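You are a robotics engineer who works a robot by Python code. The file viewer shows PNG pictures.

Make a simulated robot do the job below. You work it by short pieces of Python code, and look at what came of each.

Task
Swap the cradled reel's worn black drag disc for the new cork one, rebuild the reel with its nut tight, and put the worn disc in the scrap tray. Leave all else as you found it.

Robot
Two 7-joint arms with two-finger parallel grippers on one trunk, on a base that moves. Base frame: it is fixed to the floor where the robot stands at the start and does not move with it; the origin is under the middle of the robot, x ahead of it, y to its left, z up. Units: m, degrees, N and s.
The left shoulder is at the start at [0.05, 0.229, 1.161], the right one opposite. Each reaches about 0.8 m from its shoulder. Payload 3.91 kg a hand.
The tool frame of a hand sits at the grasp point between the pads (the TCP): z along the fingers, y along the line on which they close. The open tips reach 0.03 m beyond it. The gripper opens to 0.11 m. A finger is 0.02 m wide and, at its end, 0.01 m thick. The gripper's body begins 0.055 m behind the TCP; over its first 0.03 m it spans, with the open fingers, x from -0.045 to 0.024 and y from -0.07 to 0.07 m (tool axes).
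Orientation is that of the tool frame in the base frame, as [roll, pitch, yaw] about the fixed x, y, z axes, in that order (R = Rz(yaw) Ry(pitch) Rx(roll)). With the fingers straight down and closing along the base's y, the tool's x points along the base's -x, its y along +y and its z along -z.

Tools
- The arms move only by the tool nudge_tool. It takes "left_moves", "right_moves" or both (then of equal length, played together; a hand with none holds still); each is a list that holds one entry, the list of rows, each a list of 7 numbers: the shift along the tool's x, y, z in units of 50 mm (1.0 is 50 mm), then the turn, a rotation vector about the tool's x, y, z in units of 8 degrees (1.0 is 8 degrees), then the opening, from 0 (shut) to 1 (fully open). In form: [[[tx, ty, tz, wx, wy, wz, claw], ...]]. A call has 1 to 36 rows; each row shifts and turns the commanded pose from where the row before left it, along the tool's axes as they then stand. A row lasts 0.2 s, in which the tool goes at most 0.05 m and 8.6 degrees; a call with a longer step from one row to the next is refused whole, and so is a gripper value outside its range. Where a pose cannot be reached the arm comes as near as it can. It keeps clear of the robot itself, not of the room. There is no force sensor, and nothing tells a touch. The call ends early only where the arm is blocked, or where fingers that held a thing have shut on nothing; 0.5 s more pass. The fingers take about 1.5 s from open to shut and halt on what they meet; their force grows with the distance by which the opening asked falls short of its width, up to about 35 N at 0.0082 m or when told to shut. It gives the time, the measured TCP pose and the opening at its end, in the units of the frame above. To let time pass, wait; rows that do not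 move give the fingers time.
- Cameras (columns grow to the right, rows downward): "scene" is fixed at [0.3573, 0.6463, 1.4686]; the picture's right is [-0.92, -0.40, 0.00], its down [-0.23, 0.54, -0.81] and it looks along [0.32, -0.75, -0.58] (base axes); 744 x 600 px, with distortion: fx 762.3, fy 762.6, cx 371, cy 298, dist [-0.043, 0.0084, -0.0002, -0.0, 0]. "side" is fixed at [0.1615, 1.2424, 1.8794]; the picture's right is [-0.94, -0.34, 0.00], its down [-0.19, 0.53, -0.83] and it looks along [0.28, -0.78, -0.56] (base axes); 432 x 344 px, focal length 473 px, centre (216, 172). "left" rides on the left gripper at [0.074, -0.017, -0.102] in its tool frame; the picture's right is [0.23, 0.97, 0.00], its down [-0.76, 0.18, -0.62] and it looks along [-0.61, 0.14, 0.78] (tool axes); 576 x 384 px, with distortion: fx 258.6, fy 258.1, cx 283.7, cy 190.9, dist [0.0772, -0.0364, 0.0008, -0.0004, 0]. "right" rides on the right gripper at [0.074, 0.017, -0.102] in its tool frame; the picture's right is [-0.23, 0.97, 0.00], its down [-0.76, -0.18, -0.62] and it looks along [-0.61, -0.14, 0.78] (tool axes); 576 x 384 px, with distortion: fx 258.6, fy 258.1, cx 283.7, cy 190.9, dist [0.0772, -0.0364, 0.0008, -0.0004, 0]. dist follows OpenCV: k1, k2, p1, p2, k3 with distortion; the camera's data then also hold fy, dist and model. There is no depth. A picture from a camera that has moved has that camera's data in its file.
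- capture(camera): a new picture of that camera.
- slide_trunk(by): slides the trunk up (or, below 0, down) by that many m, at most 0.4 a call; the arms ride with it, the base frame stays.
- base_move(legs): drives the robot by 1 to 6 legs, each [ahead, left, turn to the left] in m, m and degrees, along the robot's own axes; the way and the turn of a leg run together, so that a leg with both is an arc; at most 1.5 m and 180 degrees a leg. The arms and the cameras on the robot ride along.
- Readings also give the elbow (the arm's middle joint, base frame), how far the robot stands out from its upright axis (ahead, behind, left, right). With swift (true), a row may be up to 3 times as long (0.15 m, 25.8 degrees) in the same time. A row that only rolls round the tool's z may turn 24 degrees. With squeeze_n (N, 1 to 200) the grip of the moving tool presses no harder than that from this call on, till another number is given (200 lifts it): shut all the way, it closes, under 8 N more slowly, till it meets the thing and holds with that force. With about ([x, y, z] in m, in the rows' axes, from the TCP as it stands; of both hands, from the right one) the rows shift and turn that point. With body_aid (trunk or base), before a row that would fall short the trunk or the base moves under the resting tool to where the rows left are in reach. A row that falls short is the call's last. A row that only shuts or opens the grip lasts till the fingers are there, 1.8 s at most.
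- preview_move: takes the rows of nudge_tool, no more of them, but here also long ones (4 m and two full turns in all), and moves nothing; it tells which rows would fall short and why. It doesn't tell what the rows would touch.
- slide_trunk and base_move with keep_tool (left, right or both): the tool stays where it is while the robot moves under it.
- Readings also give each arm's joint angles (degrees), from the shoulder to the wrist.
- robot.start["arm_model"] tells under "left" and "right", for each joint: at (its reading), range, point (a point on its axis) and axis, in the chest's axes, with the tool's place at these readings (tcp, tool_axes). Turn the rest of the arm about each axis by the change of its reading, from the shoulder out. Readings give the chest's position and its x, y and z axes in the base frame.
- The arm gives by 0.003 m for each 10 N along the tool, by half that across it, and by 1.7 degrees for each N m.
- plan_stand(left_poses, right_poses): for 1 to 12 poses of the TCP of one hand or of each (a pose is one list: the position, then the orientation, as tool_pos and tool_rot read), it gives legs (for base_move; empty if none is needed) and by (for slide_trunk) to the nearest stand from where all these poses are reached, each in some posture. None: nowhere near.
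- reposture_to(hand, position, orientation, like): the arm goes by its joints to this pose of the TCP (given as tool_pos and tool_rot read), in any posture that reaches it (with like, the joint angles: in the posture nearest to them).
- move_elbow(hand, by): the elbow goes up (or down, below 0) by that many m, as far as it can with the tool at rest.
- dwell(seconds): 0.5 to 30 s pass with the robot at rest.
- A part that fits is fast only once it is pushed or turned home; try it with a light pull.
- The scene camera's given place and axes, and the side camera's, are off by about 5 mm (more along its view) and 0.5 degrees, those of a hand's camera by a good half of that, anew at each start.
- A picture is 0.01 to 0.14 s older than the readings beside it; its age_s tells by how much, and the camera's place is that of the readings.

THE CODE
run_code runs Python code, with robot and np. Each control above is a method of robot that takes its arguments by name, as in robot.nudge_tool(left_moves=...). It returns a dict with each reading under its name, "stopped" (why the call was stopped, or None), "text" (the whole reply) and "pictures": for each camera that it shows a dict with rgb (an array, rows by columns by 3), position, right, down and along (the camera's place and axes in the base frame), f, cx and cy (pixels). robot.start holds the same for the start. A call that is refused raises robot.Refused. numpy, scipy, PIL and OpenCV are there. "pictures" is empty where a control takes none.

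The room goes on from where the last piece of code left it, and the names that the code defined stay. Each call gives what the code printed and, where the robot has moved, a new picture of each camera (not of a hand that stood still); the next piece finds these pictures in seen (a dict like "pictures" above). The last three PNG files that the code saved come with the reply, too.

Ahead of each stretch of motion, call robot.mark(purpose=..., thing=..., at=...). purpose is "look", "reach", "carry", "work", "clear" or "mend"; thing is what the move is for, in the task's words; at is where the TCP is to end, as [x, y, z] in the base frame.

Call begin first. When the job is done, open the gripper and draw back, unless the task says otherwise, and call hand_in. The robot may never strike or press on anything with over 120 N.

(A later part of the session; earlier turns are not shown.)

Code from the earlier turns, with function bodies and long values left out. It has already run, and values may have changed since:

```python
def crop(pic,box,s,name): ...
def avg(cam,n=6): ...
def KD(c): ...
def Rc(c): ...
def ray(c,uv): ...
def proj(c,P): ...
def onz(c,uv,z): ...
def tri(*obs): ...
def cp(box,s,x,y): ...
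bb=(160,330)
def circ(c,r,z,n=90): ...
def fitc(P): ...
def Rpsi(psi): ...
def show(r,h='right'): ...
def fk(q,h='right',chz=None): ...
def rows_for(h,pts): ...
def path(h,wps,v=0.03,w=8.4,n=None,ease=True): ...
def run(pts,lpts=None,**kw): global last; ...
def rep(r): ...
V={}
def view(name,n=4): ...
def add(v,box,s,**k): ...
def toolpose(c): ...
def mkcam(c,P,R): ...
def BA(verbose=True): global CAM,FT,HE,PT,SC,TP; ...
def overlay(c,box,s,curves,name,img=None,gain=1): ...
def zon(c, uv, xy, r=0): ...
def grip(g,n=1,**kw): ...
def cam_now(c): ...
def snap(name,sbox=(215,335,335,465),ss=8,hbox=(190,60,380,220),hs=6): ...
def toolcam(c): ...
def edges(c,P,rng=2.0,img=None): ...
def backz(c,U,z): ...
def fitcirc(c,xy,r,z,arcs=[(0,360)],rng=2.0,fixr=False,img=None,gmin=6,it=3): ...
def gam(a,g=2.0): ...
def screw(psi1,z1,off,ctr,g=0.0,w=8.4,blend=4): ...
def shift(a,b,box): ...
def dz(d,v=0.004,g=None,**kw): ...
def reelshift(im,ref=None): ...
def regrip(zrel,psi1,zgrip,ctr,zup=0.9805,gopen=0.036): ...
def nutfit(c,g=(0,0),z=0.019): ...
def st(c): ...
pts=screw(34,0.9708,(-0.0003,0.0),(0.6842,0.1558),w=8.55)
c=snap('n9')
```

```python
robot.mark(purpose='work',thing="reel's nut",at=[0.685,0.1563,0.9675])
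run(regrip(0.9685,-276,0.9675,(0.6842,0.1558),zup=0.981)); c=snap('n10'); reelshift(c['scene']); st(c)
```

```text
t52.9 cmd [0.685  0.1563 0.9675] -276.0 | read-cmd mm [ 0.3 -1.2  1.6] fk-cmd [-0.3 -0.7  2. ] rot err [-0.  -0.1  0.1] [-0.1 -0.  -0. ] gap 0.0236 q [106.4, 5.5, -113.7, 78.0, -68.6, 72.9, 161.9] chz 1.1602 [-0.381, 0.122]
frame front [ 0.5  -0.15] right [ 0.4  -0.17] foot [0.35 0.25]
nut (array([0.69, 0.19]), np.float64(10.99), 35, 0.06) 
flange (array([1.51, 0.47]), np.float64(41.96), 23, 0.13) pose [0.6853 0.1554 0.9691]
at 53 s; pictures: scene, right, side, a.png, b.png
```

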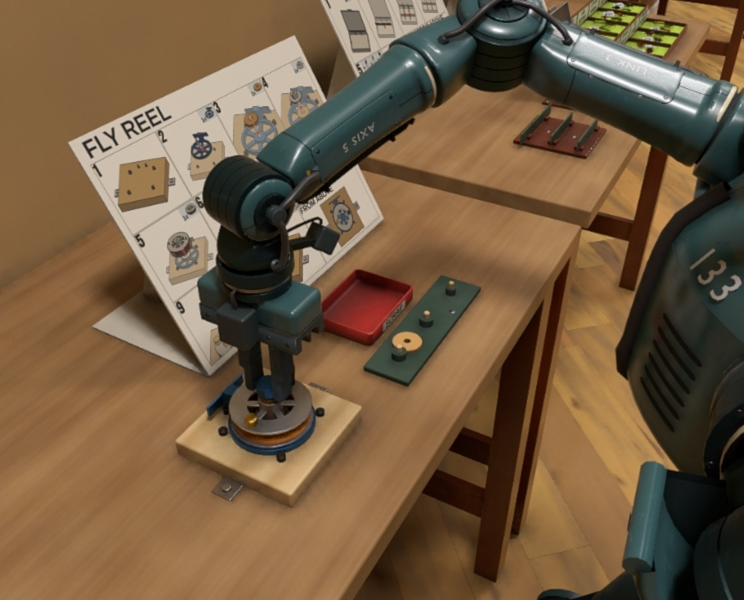

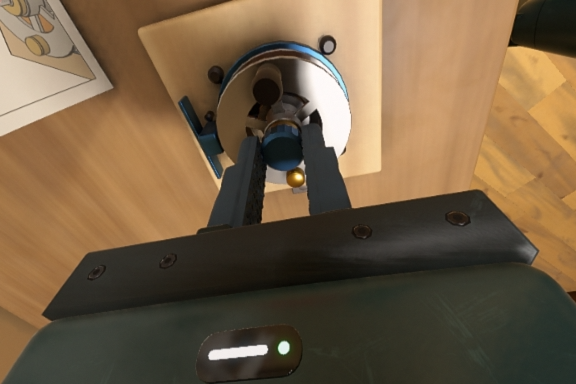

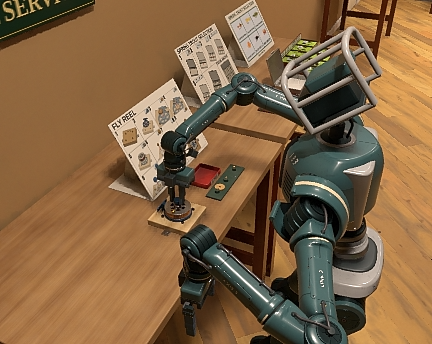

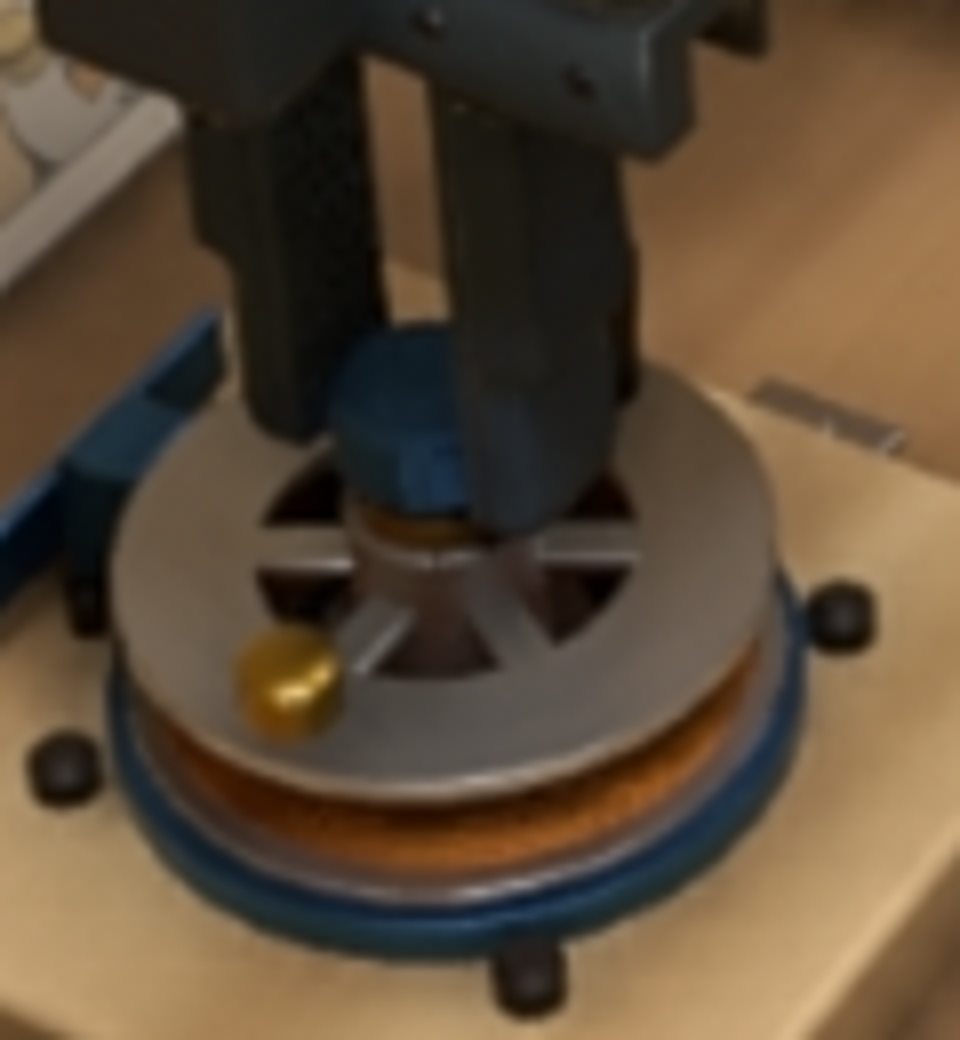

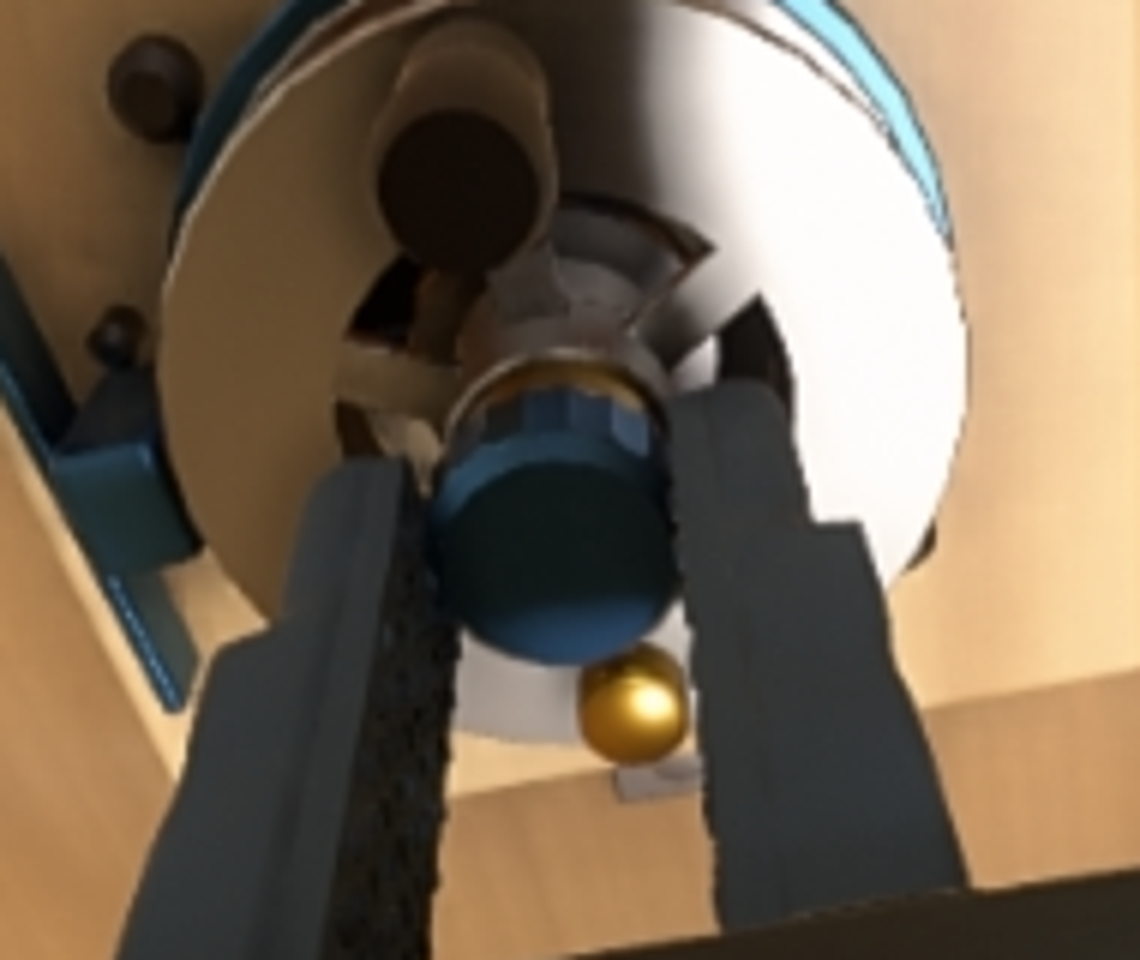

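```python
BIAS=np.array([0.0005,0.0007,0.0])
pts=screw(31,0.9686,(0.0001,0.0),(0.6842,0.1558),w=8.55); print(len(pts))
robot.mark(purpose='work',thing="reel's nut",at=[float(x) for x in pts[-1][0]])
run(pts); c=view('n11'); st(c)
dz(0.002); c=snap('n12'); reelshift(c['scene']); st(c)
print('spool in hand view',shift(V['n11']['rgb'],c['rgb'],(255,85,320,115)),'bolt',shift(V['n11']['rgb'],c['rgb'],(355,122,385,155)))
```

```text
36
t60.5 cmd [0.6848 0.1566 0.9686] 31.0 | read-cmd mm [ 0.3 -1.5  1. ] fk-cmd [-0.1 -1.1  3.1] rot err [0.1 0.3 0.1] [0.1 0.2 0.1] gap 0.0236 q [94.7, 8.8, -96.5, 77.9, -84.0, 85.3, -142.4] chz 1.1587 [-0.381, 0.122]
nut (array([0.9, 0.1]), np.float64(10.88), 33, 0.05) 
flange (array([1.74, 0.21]), np.float64(41.91), 19, 0.07) pose [0.6848 0.1555 0.9699]
t61.1 cmd [0.6848 0.1566 0.9706] 31.0 | read-cmd mm [ 0.  -1.8  0.3] fk-cmd [-0.3 -1.3  2.4] rot err [ 0.   0.4 -0.2] [ 0.1  0.3 -0.1] gap 0.0236 q [94.8, 8.8, -96.4, 77.9, -83.9, 85.5, -142.2] chz 1.1587 [-0.381, 0.122]
frame front [0.46 0.34] right [0.49 0.46] foot [0.42 0.08]
nut (array([0.91, 0.11]), np.float64(10.88), 32, 0.06) 
flange (array([2.5 , 0.36]), np.float64(41.43), 19, 0.09) pose [0.6846 0.1551 0.9709]
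spool in hand view [-0.26 -0.76] bolt [-0.54 -1.06]
at 61 s; pictures: scene, right, side, a.png, b.png
```

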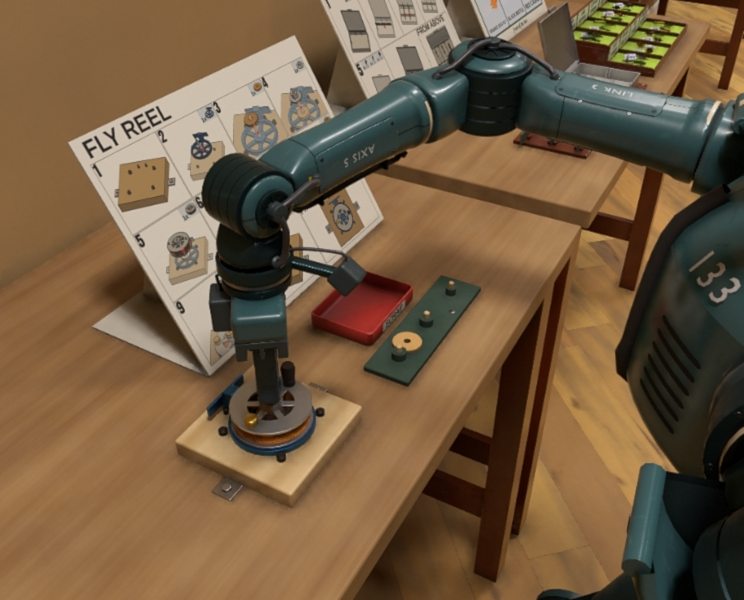

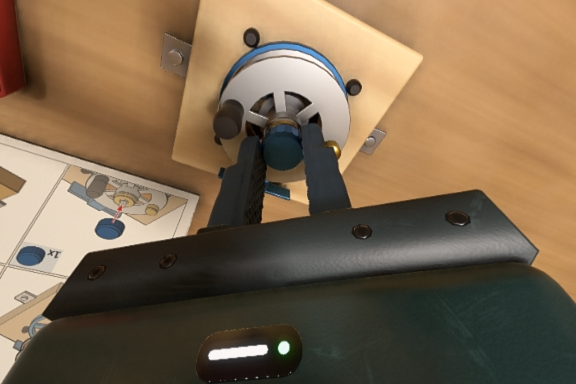

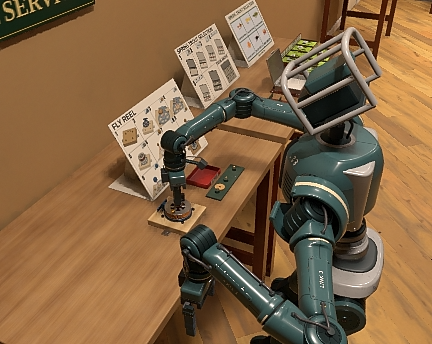

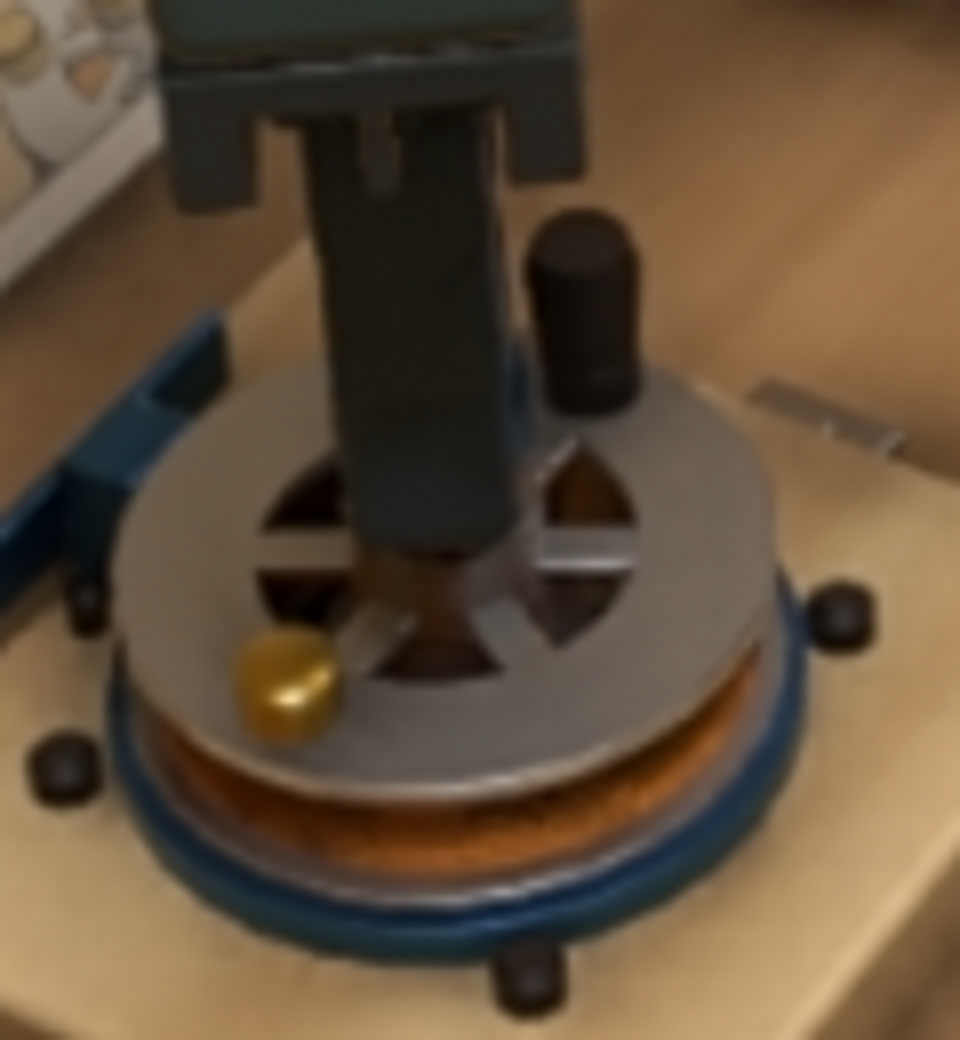

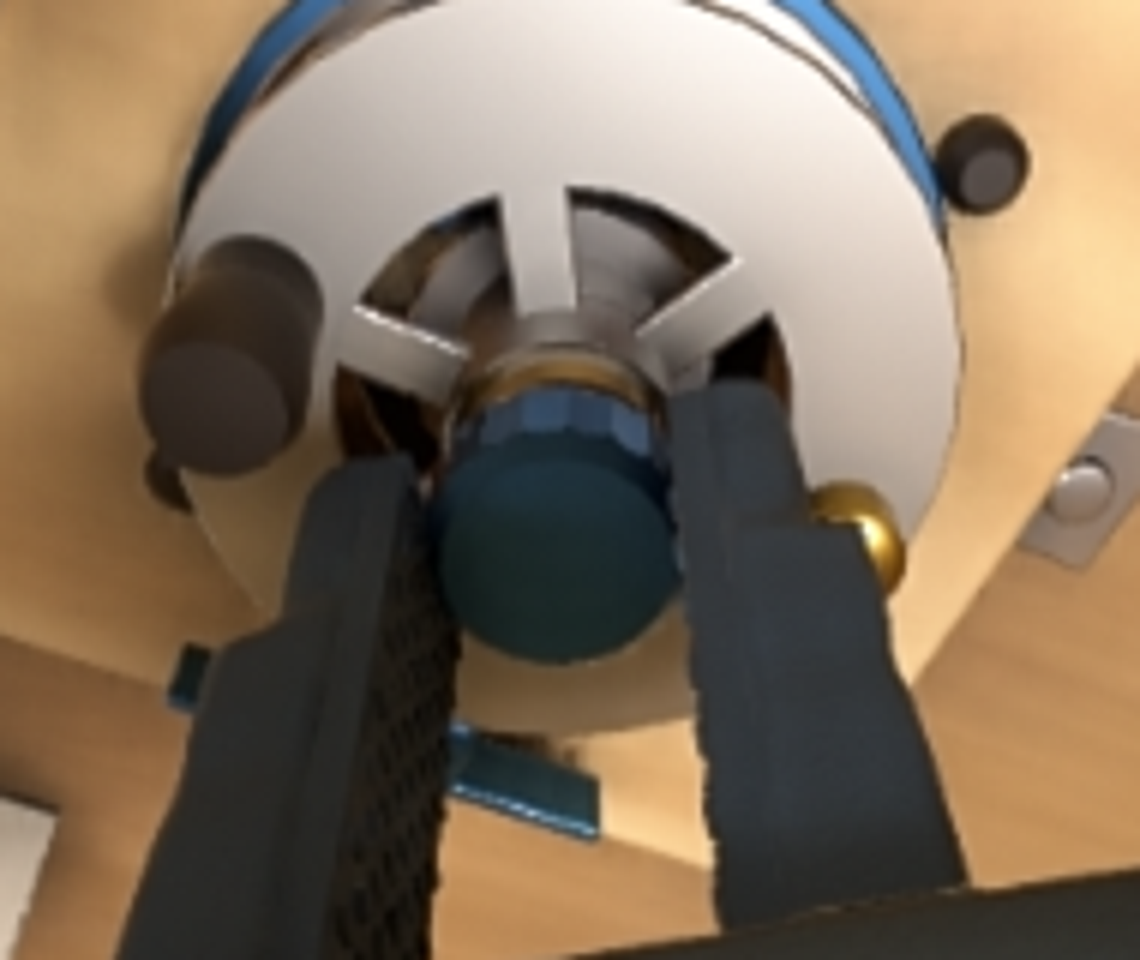

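```python
NUTP=np.array([0.715,0.022])
robot.mark(purpose='carry',thing="reel's nut",at=[0.715,0.022,0.902])
pts=path('right',[(0.6848,0.1566,0.984,31,0)],v=0.005)
run(pts); c=view('n13'); s=avg('scene',3); reelshift(s['rgb']); crop(s,(215,335,335,465),8,'a.png'); crop(c,(190,40,380,200),6,'b.png')
for u in [(312,322),(372,344),(413,298),(357,270)]: print(onz(SC,u,0.872))
```

```text
t61.9 cmd [0.6848 0.1566 0.984 ] 31.0 | read-cmd mm [-0.5 -0.6 -0.5] fk-cmd [-0.2 -0.7  3. ] rot err [ 0.1  0.3 -0.2] [ 0.2  0.2 -0.1] gap 0.0236 q [96.0, 8.8, -95.5, 77.8, -83.0, 86.7, -142.3] chz 1.1587 [-0.381, 0.122]
frame front [0.46 0.35] right [0.52 0.45] foot [0.48 0.06]
[ 0.7371 -0.0382  0.872 ]
[ 0.6492 -0.0281  0.872 ]
[ 0.6374 -0.1385  0.872 ]
[ 0.7335 -0.17    0.872 ]
at 62 s; pictures: scene, right, side, a.png, b.png
```

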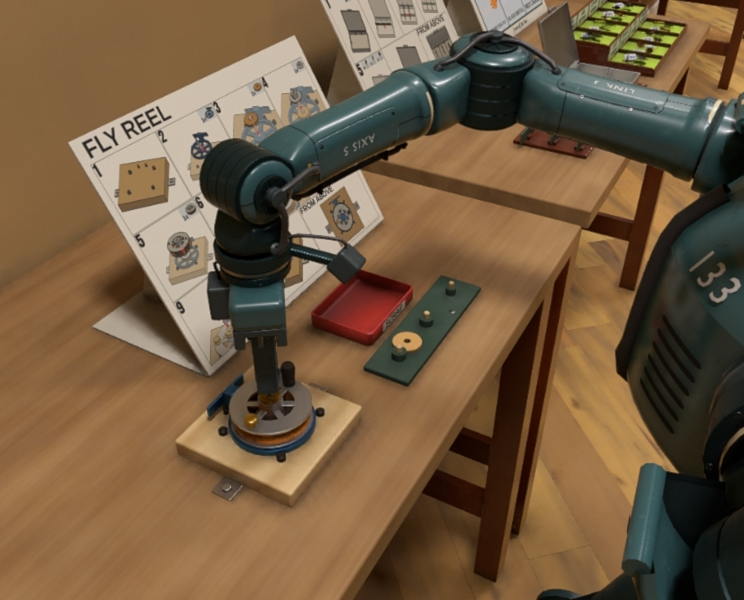

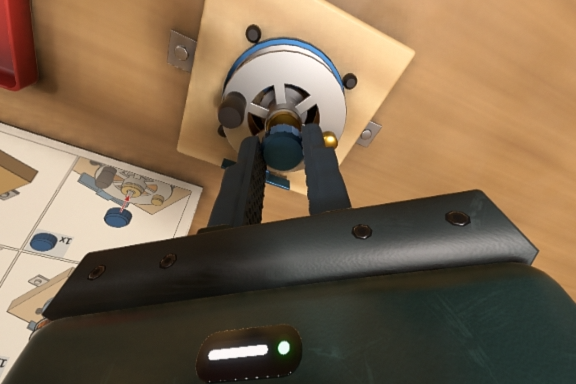

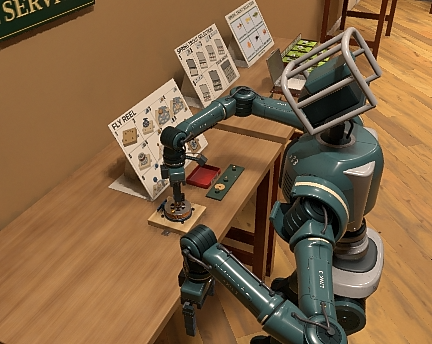

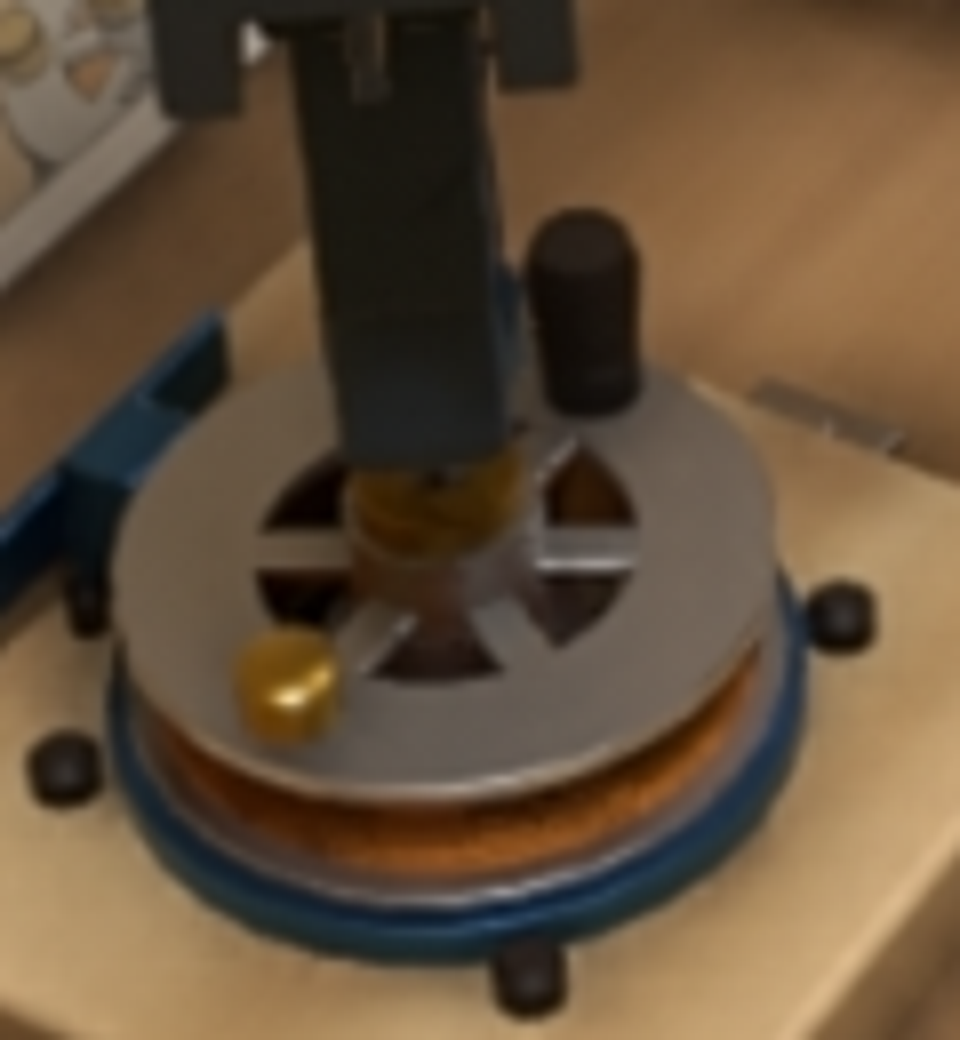

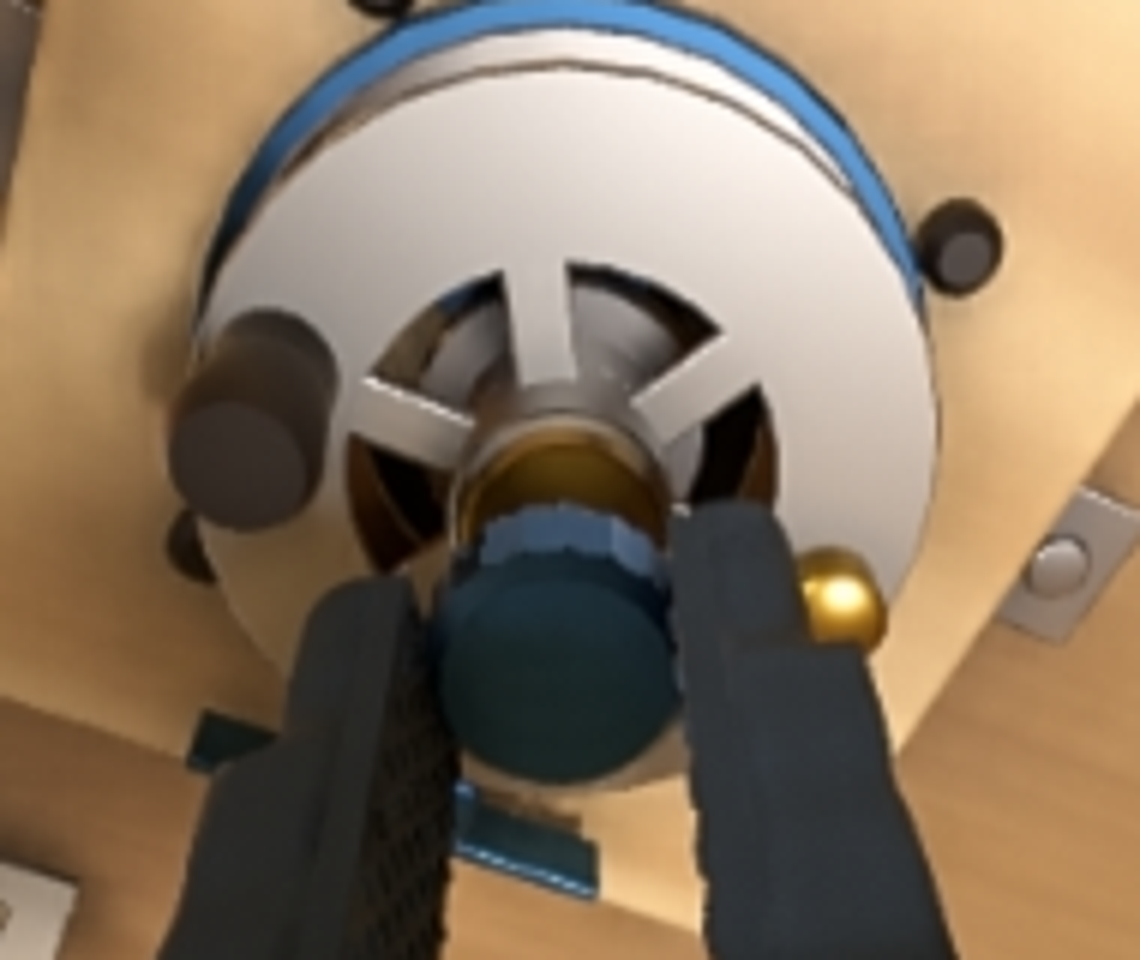

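```python
pts=path('right',[(0.688,0.14,0.992,24,0),(0.705,0.065,0.98,-15,0),(0.715,0.022,0.94,-50,0),(0.715,0.022,0.913,-56,0)],v=0.02)
run(pts); c=view('p0'); s=avg('scene',4); c['scene']=s['rgb']
cw=cam_now(c)
overlay(cw,(0,0,576,260),2.5,[np.array(list(PT.values()))],'a.png')
crop(s,(270,310,350,390),12,'b.png')
# cradle thickness and strip thickness from the scene picture
print('cradle FL bottom',zon(SC,cp(bb,5,658,886),PT['cFL'][:2]),'top',zon(SC,cp(bb,5,655,828),PT['cFL'][:2]))
print('strip FL bottom',zon(SC,cp((355,265),8,424,975),PT['sFL'][:2]),'top',zon(SC,cp((355,265),8,425,945),PT['sFL'][:2]))
print('board corner',tri((SC,cp(bb,5,245,232)),(CAM['a1'],cp((240,0),5,1113,108))),(CAM['a3'],cp((0,0),2.5,315,195)))))
print(nutfit(c))
```

```text
Traceback (most recent call last):
  File "code27", line 10
    print('board corner',tri((SC,cp(bb,5,245,232)),(CAM['a1'],cp((240,0),5,1113,108))),(CAM['a3'],cp((0,0),2.5,315,195)))))
                                                                                                                         ^
SyntaxError: unmatched ')'
at 62 s; pictures: none, as the robot has not moved
```

```python
pts=path('right',[(0.688,0.14,0.992,24,0),(0.705,0.065,0.98,-15,0),(0.715,0.022,0.94,-50,0),(0.715,0.022,0.913,-56,0)],v=0.02)
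run(pts); c=view('p0'); s=avg('scene',4); c['scene']=s['rgb']
cw=cam_now(c)
overlay(cw,(0,0,576,260),2.5,[np.array(list(PT.values()))],'a.png')
crop(s,(270,310,350,390),12,'b.png')
print('cradle FL bottom',zon(SC,cp(bb,5,658,886),PT['cFL'][:2]),'top',zon(SC,cp(bb,5,655,828),PT['cFL'][:2]))
print('strip FL bottom',zon(SC,cp((355,265),8,424,975),PT['sFL'][:2]),'top',zon(SC,cp((355,265),8,425,945),PT['sFL'][:2]))
print('board corner',tri((SC,cp(bb,5,245,232)),(CAM['a1'],cp((240,0),5,1113,108)),(CAM['a3'],cp((0,0),2.5,315,195))))
print(nutfit(c))
```

```text
t64.8 cmd [0.715 0.022 0.913] -56.0 | read-cmd mm [-0.6 -0.7  0.3] fk-cmd [-0.9 -1.2  1.2] rot err [0.2 0.2 0.1] [0.2 0.2 0. ] gap 0.0236 q [91.7, 27.1, -102.9, 83.6, -86.8, 78.1, -68.0] chz 1.1603 [-0.381, 0.122]
cradle FL bottom [0.6225 0.2314 0.8718] top [0.6221 0.2312 0.8889]
strip FL bottom [0.5818 0.0245 0.8704] top [0.5819 0.0245 0.8762]
board corner (array([0.8   , 0.1036, 0.8734]), [array([0.2, 0. ]), array([ 0.4, -0.2]), array([ 0.1, -0. ])])
(array([0.87, 0.12]), np.float64(10.93), 37, 0.05)
at 65 s; pictures: scene, right, side, a.png, b.png
```

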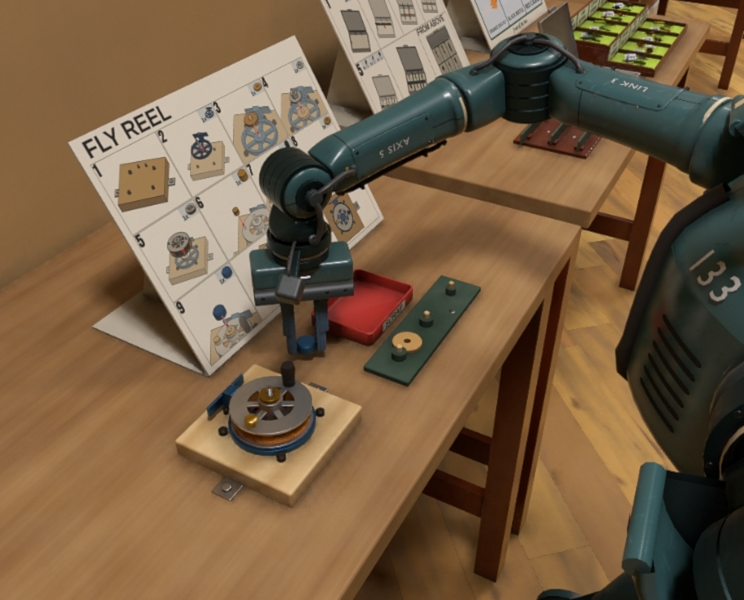

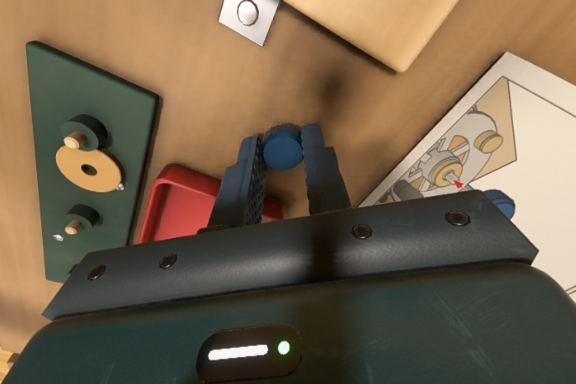

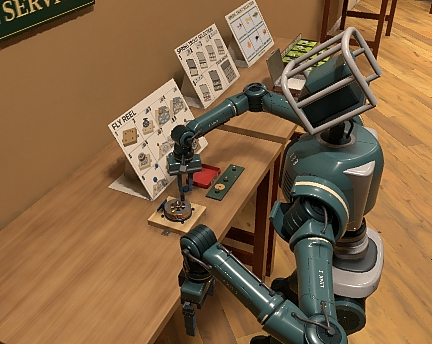

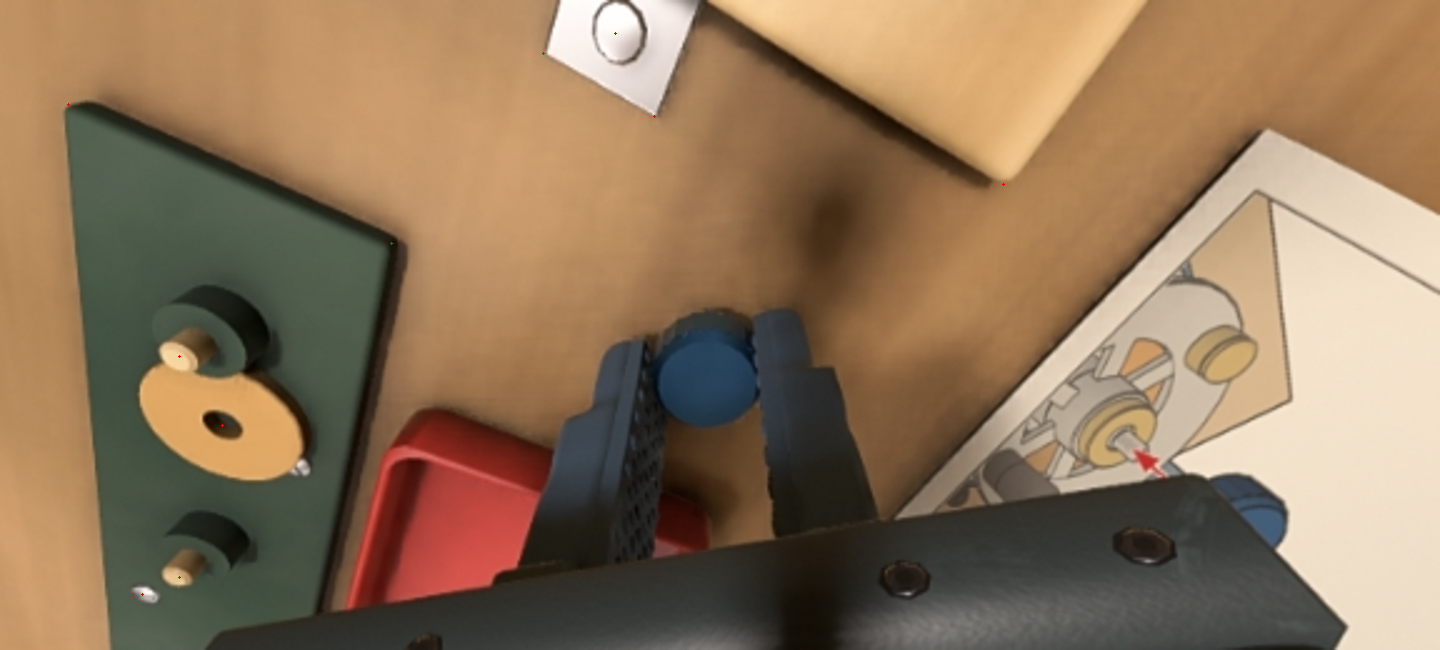

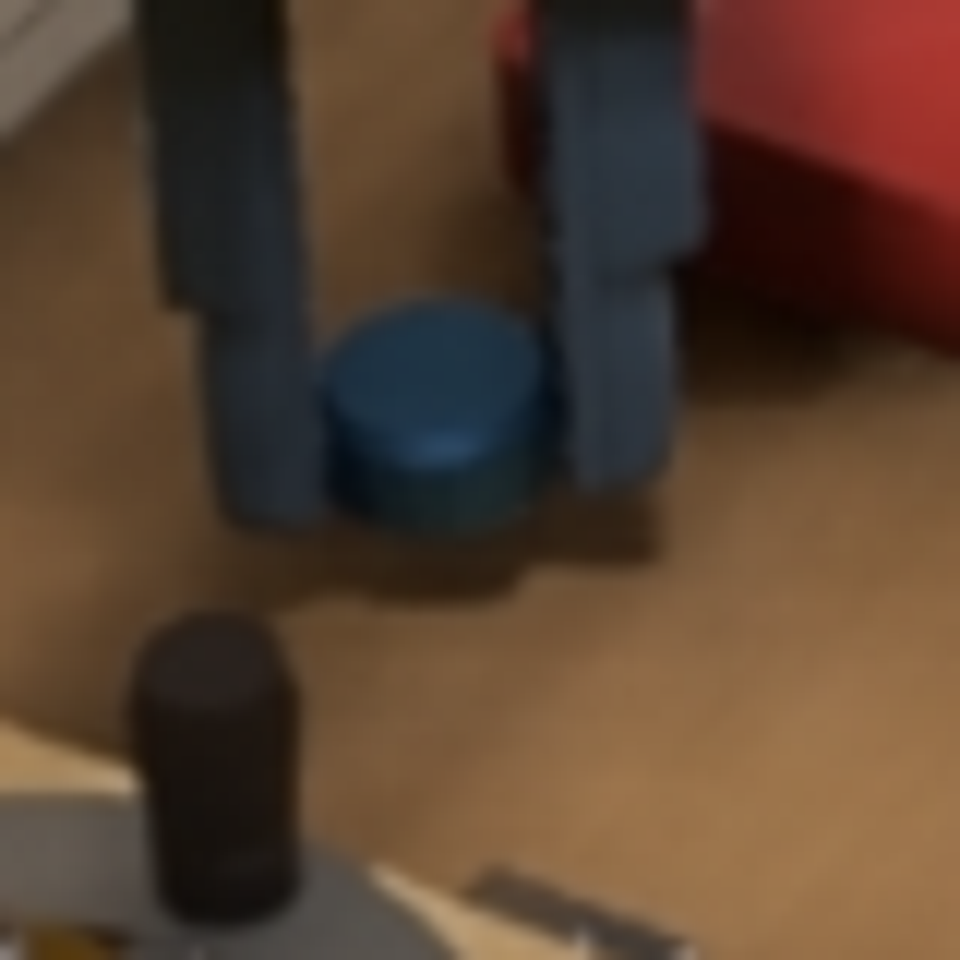

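```python
c=V['p0']
crop(c,(15,30,175,260),6,'a.png'); crop(c,(205,0,425,180),6,'b.png'); crop(c['scene'],(235,365,305,435),16,'c.png')
```

```text
at 65 s; pictures: a.png, b.png, c.png
```

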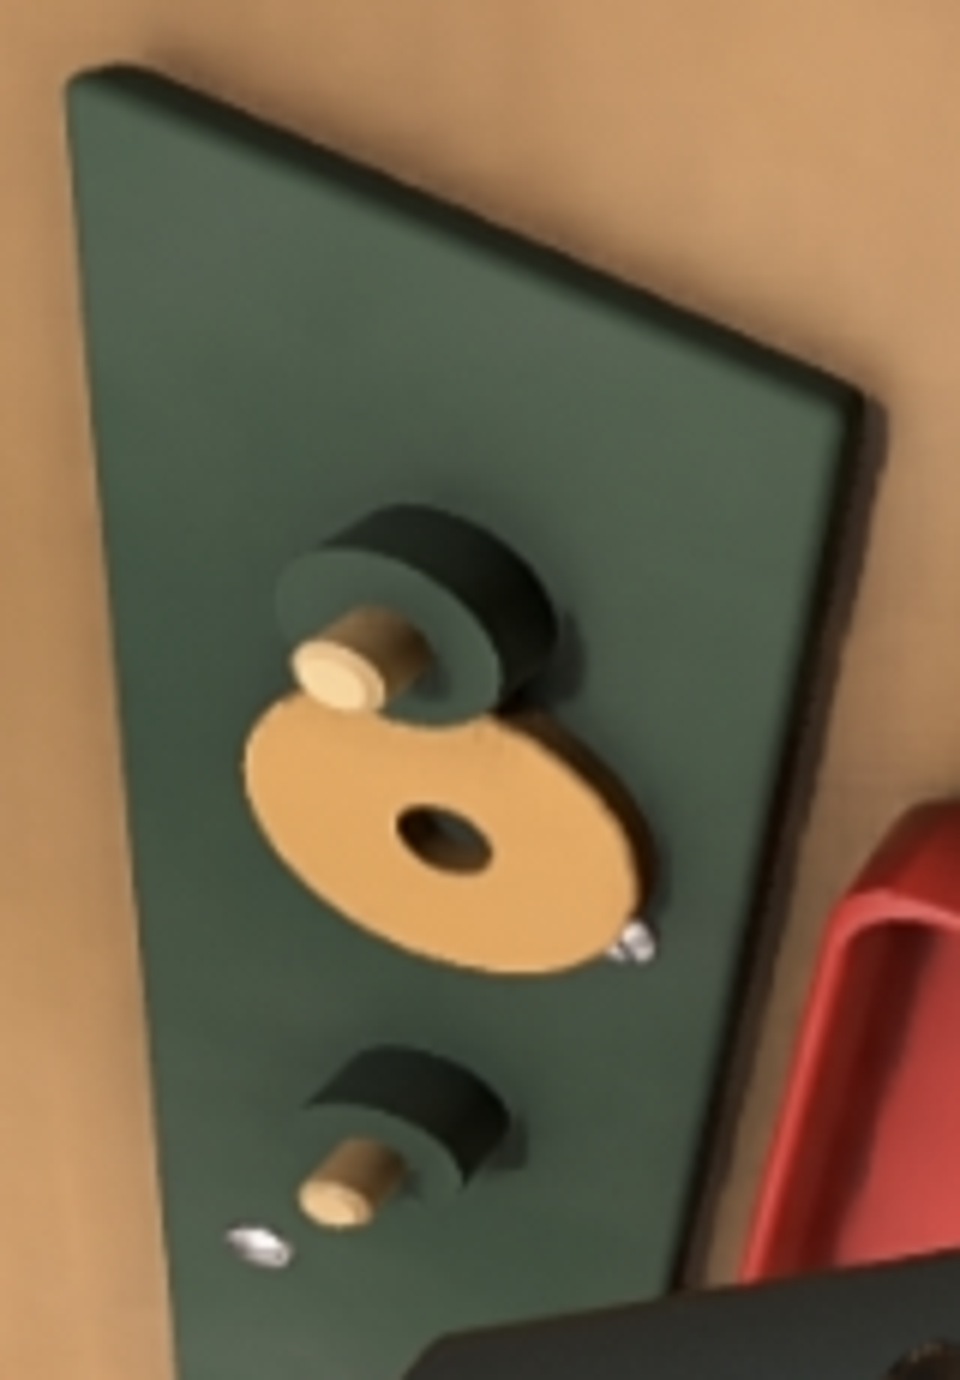

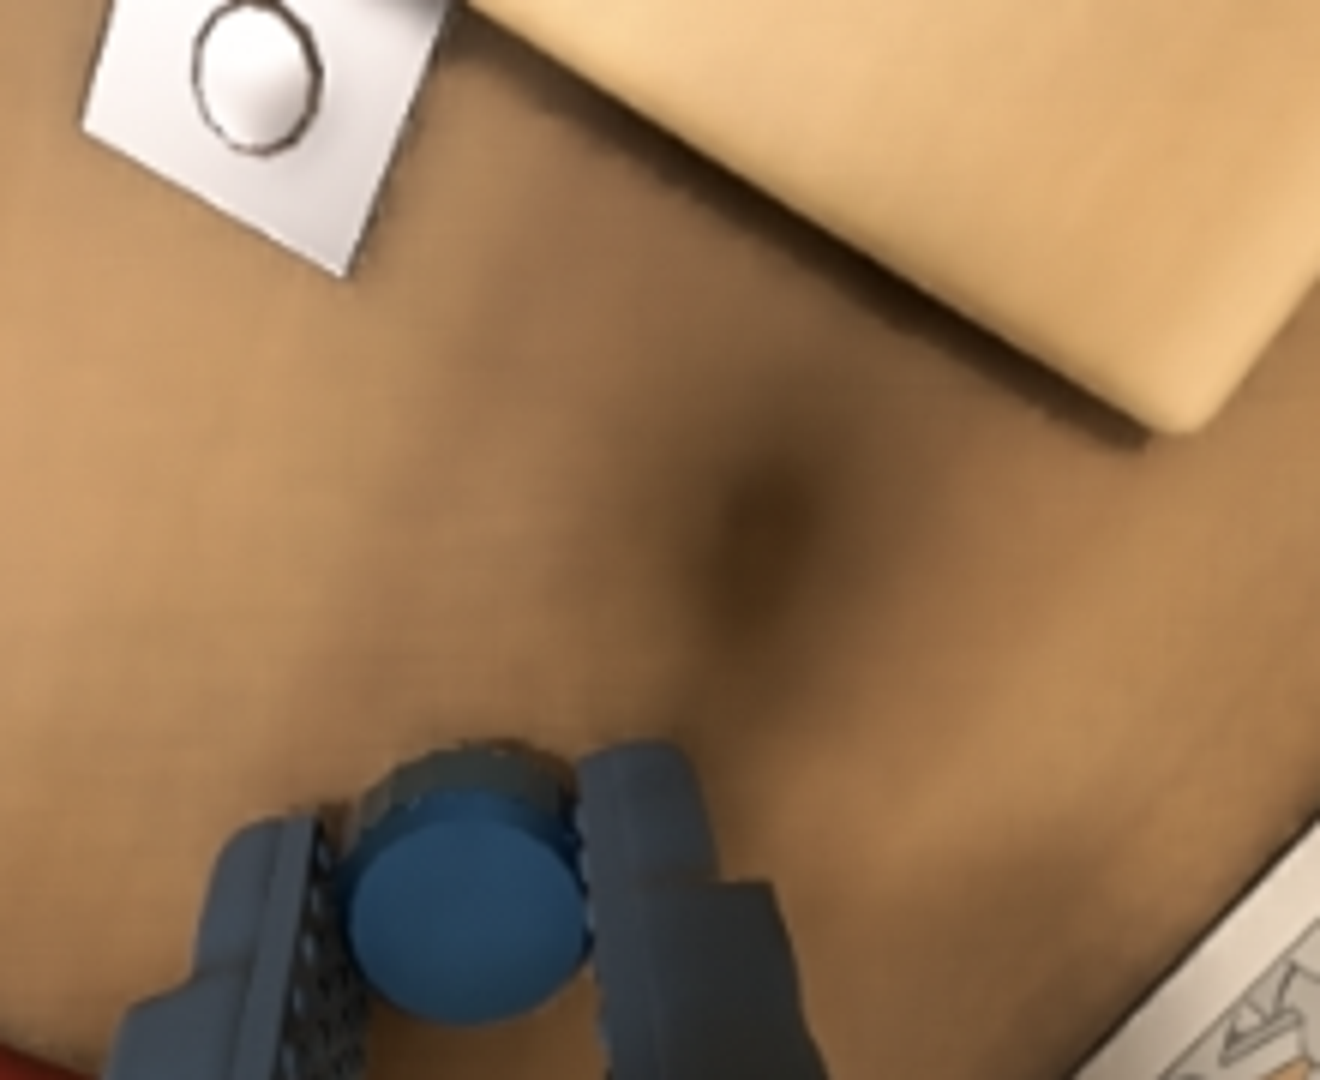

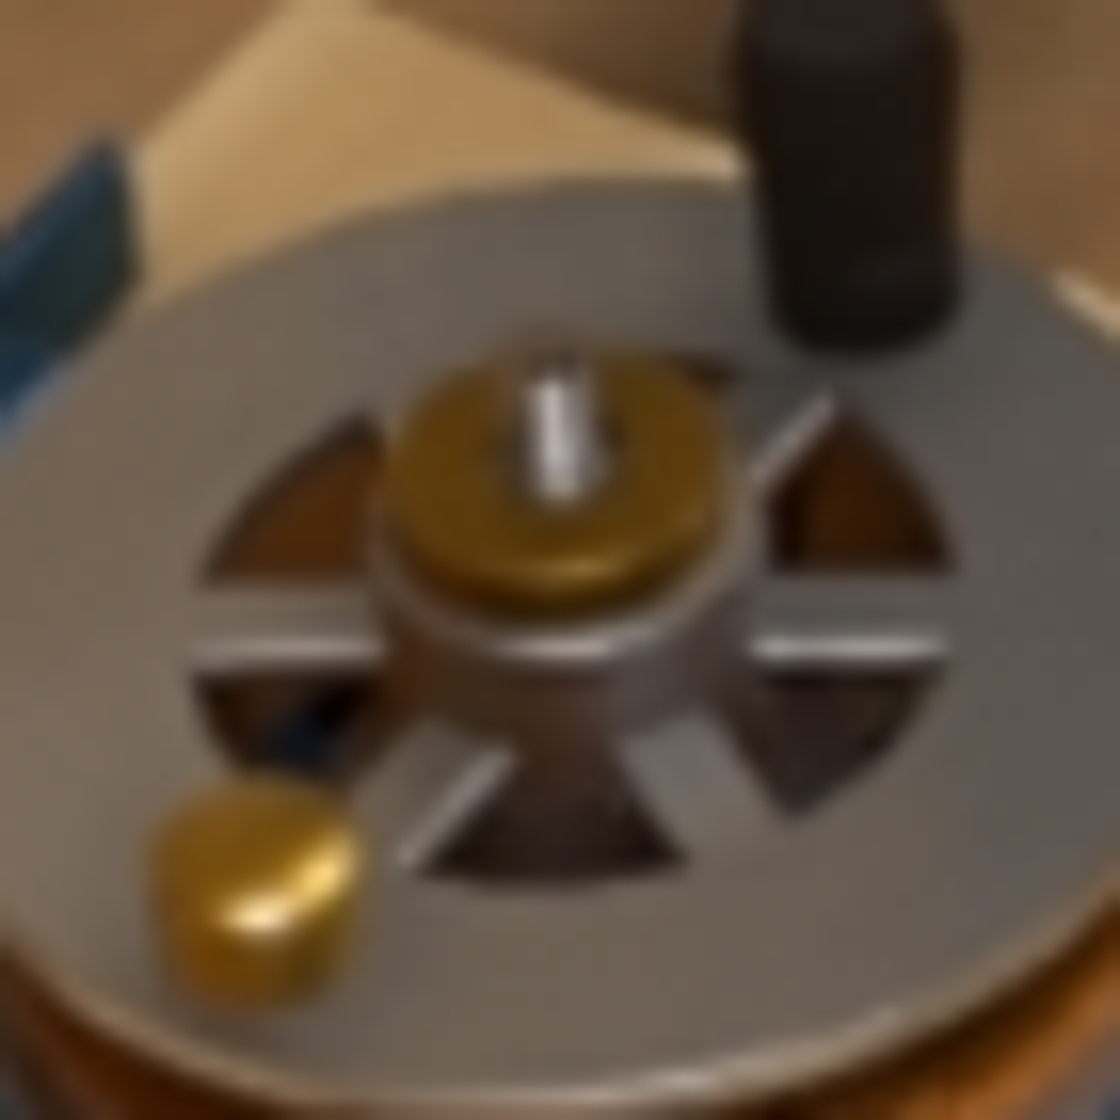

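```python
add('p0',(15,30),6,sFL=(66,82),sBL=(848,412),pegA=(334,679),pegB=(333,1206),cork=(444,840),screw=(260,1246))
add('p0',(205,0),6,tRf=(81,130),tRb=(346,280),boltR=(255,79),cBR=(1190,440),nutp0=(468,922),Fpn=(577,760),Fmn=(319,813))
add('S',(270,310),12,nutp0=(434,371))
BA()
P,R=TP['p0']; print('nut top in tool',R.inv().apply(PT['nutp0']-P))
cw=CAM['p0']
print('strip bottom',zon(cw,cp((15,30),6,125,62),PT['sFL'][:2]),zon(cw,cp((15,30),6,865,390),PT['sBL'][:2]))
A=PT['pegA']; K_=PT['cork']
overlay(cw,(45,105,135,200),12,[circ(A,0.0035,A[2]-0.0007),circ(A,0.0095,A[2]-0.008),circ(A,0.0095,A[2]-0.018),circ(K_,0.018,K_[2]),circ(K_,0.018,K_[2]-0.005),circ(K_,0.0043,K_[2])],'a.png',gain=1.6)
```

```text
cost 41.721158854840155 he [-0.7807  0.528  -3.863  -0.258  -0.0345 -0.2608] [0.3635 0.229  1.0677 0.0909 0.0687 0.0853] 
scene [ 4.8518 -8.2665 -0.8055 -0.2018 -0.0872 -0.1095] finger [0.6496 0.3372 0.9191] [0.1414 0.9795 0.1634]
a1 [ 0.05 -0.19  0.19 -0.01  0.01  0.01] pose-cmd [ 0.04 -0.07  0.15]
a2 [ 0.55  0.05 -0.    0.02 -0.04 -0.03] pose-cmd [-0.4  -0.18 -0.56]
a3 [-0.32  0.05 -0.28 -0.   -0.01  0.03] pose-cmd [-0.42 -0.08 -0.07]
p0 [-0.23 -0.03 -0.14 -0.02  0.01  0.04] pose-cmd [-0.73 -1.03  0.38]
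r0 [ 0.12  0.13  0.15  0.02 -0.04  0.02] pose-cmd [ 0.54  0.17 -0.02]
r1 [-0.12  0.02  0.08  0.01  0.01 -0.04] pose-cmd [0.11 0.1  0.1 ]
boltL [0.6922 0.2372 0.8749] [0.39 0.49 1.3 ]
boltR [0.6764 0.0738 0.8748] [0.27 0.26 1.38]
cBR [0.7508 0.0794 0.8909] [0.65 0.37 1.64]
cFL [0.6222 0.2311 0.8897] [0.74 0.7  1.63]
cFR [0.6094 0.0931 0.89  ] [0.56 0.69 1.62]
cork [ 0.6083 -0.0395  0.8828] [0.36 0.39 1.21]
handle [0.6812 0.122  0.9466] [0.26 0.23 1.15]
nut [0.6842 0.1559 0.9467] [0.27 0.28 1.15]
nutp0 [0.7136 0.0224 0.8946] [0.43 0.8  1.7 ]
pegA [ 0.608  -0.0124  0.8949] [0.34 0.35 1.19]
pegB [ 0.6008 -0.0872  0.8948] [0.42 0.48 1.21]
pegC [ 0.594  -0.1619  0.8947] [0.67 0.69 1.41]
pinBR [0.7169 0.1154 0.8998] [0.31 0.29 1.43]
pinFR [0.6447 0.1228 0.8984] [0.28 0.25 1.28]
sBL [0.6408 0.019  0.8755] [0.42 0.57 1.47]
sBR [ 0.6195 -0.1987  0.8767] [1.2  1.55 2.13]
sFL [0.5822 0.0242 0.8764] [0.49 0.45 1.3 ]
sFR [ 0.5613 -0.1924  0.8761] [1.05 1.45 2.05]
screw [ 0.5792 -0.1235  0.8776] [0.48 0.52 1.24]
tLb [0.7048 0.244  0.874 ] [0.41 0.87 1.79]
tLf [0.6819 0.247  0.8737] [0.43 0.92 1.83]
tRb [0.6869 0.0636 0.8736] [0.26 0.29 1.39]
tRf [0.6642 0.0653 0.8716] [0.28 0.28 1.38]
  big a1 handle [ 0.7 -0. ]
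  big a1 sFL [-0.1  0.9]
  big a2 sBL [1.7 0.2]
  big S sFL [ 0.  -0.8]
  big p0 sFL [ 0.3 -1.1]
nut top in tool [0.0015 0.0003 0.0188]
strip bottom [0.5823 0.0241 0.8702] [0.6406 0.0192 0.8711]
at 65 s; pictures: a.png
```

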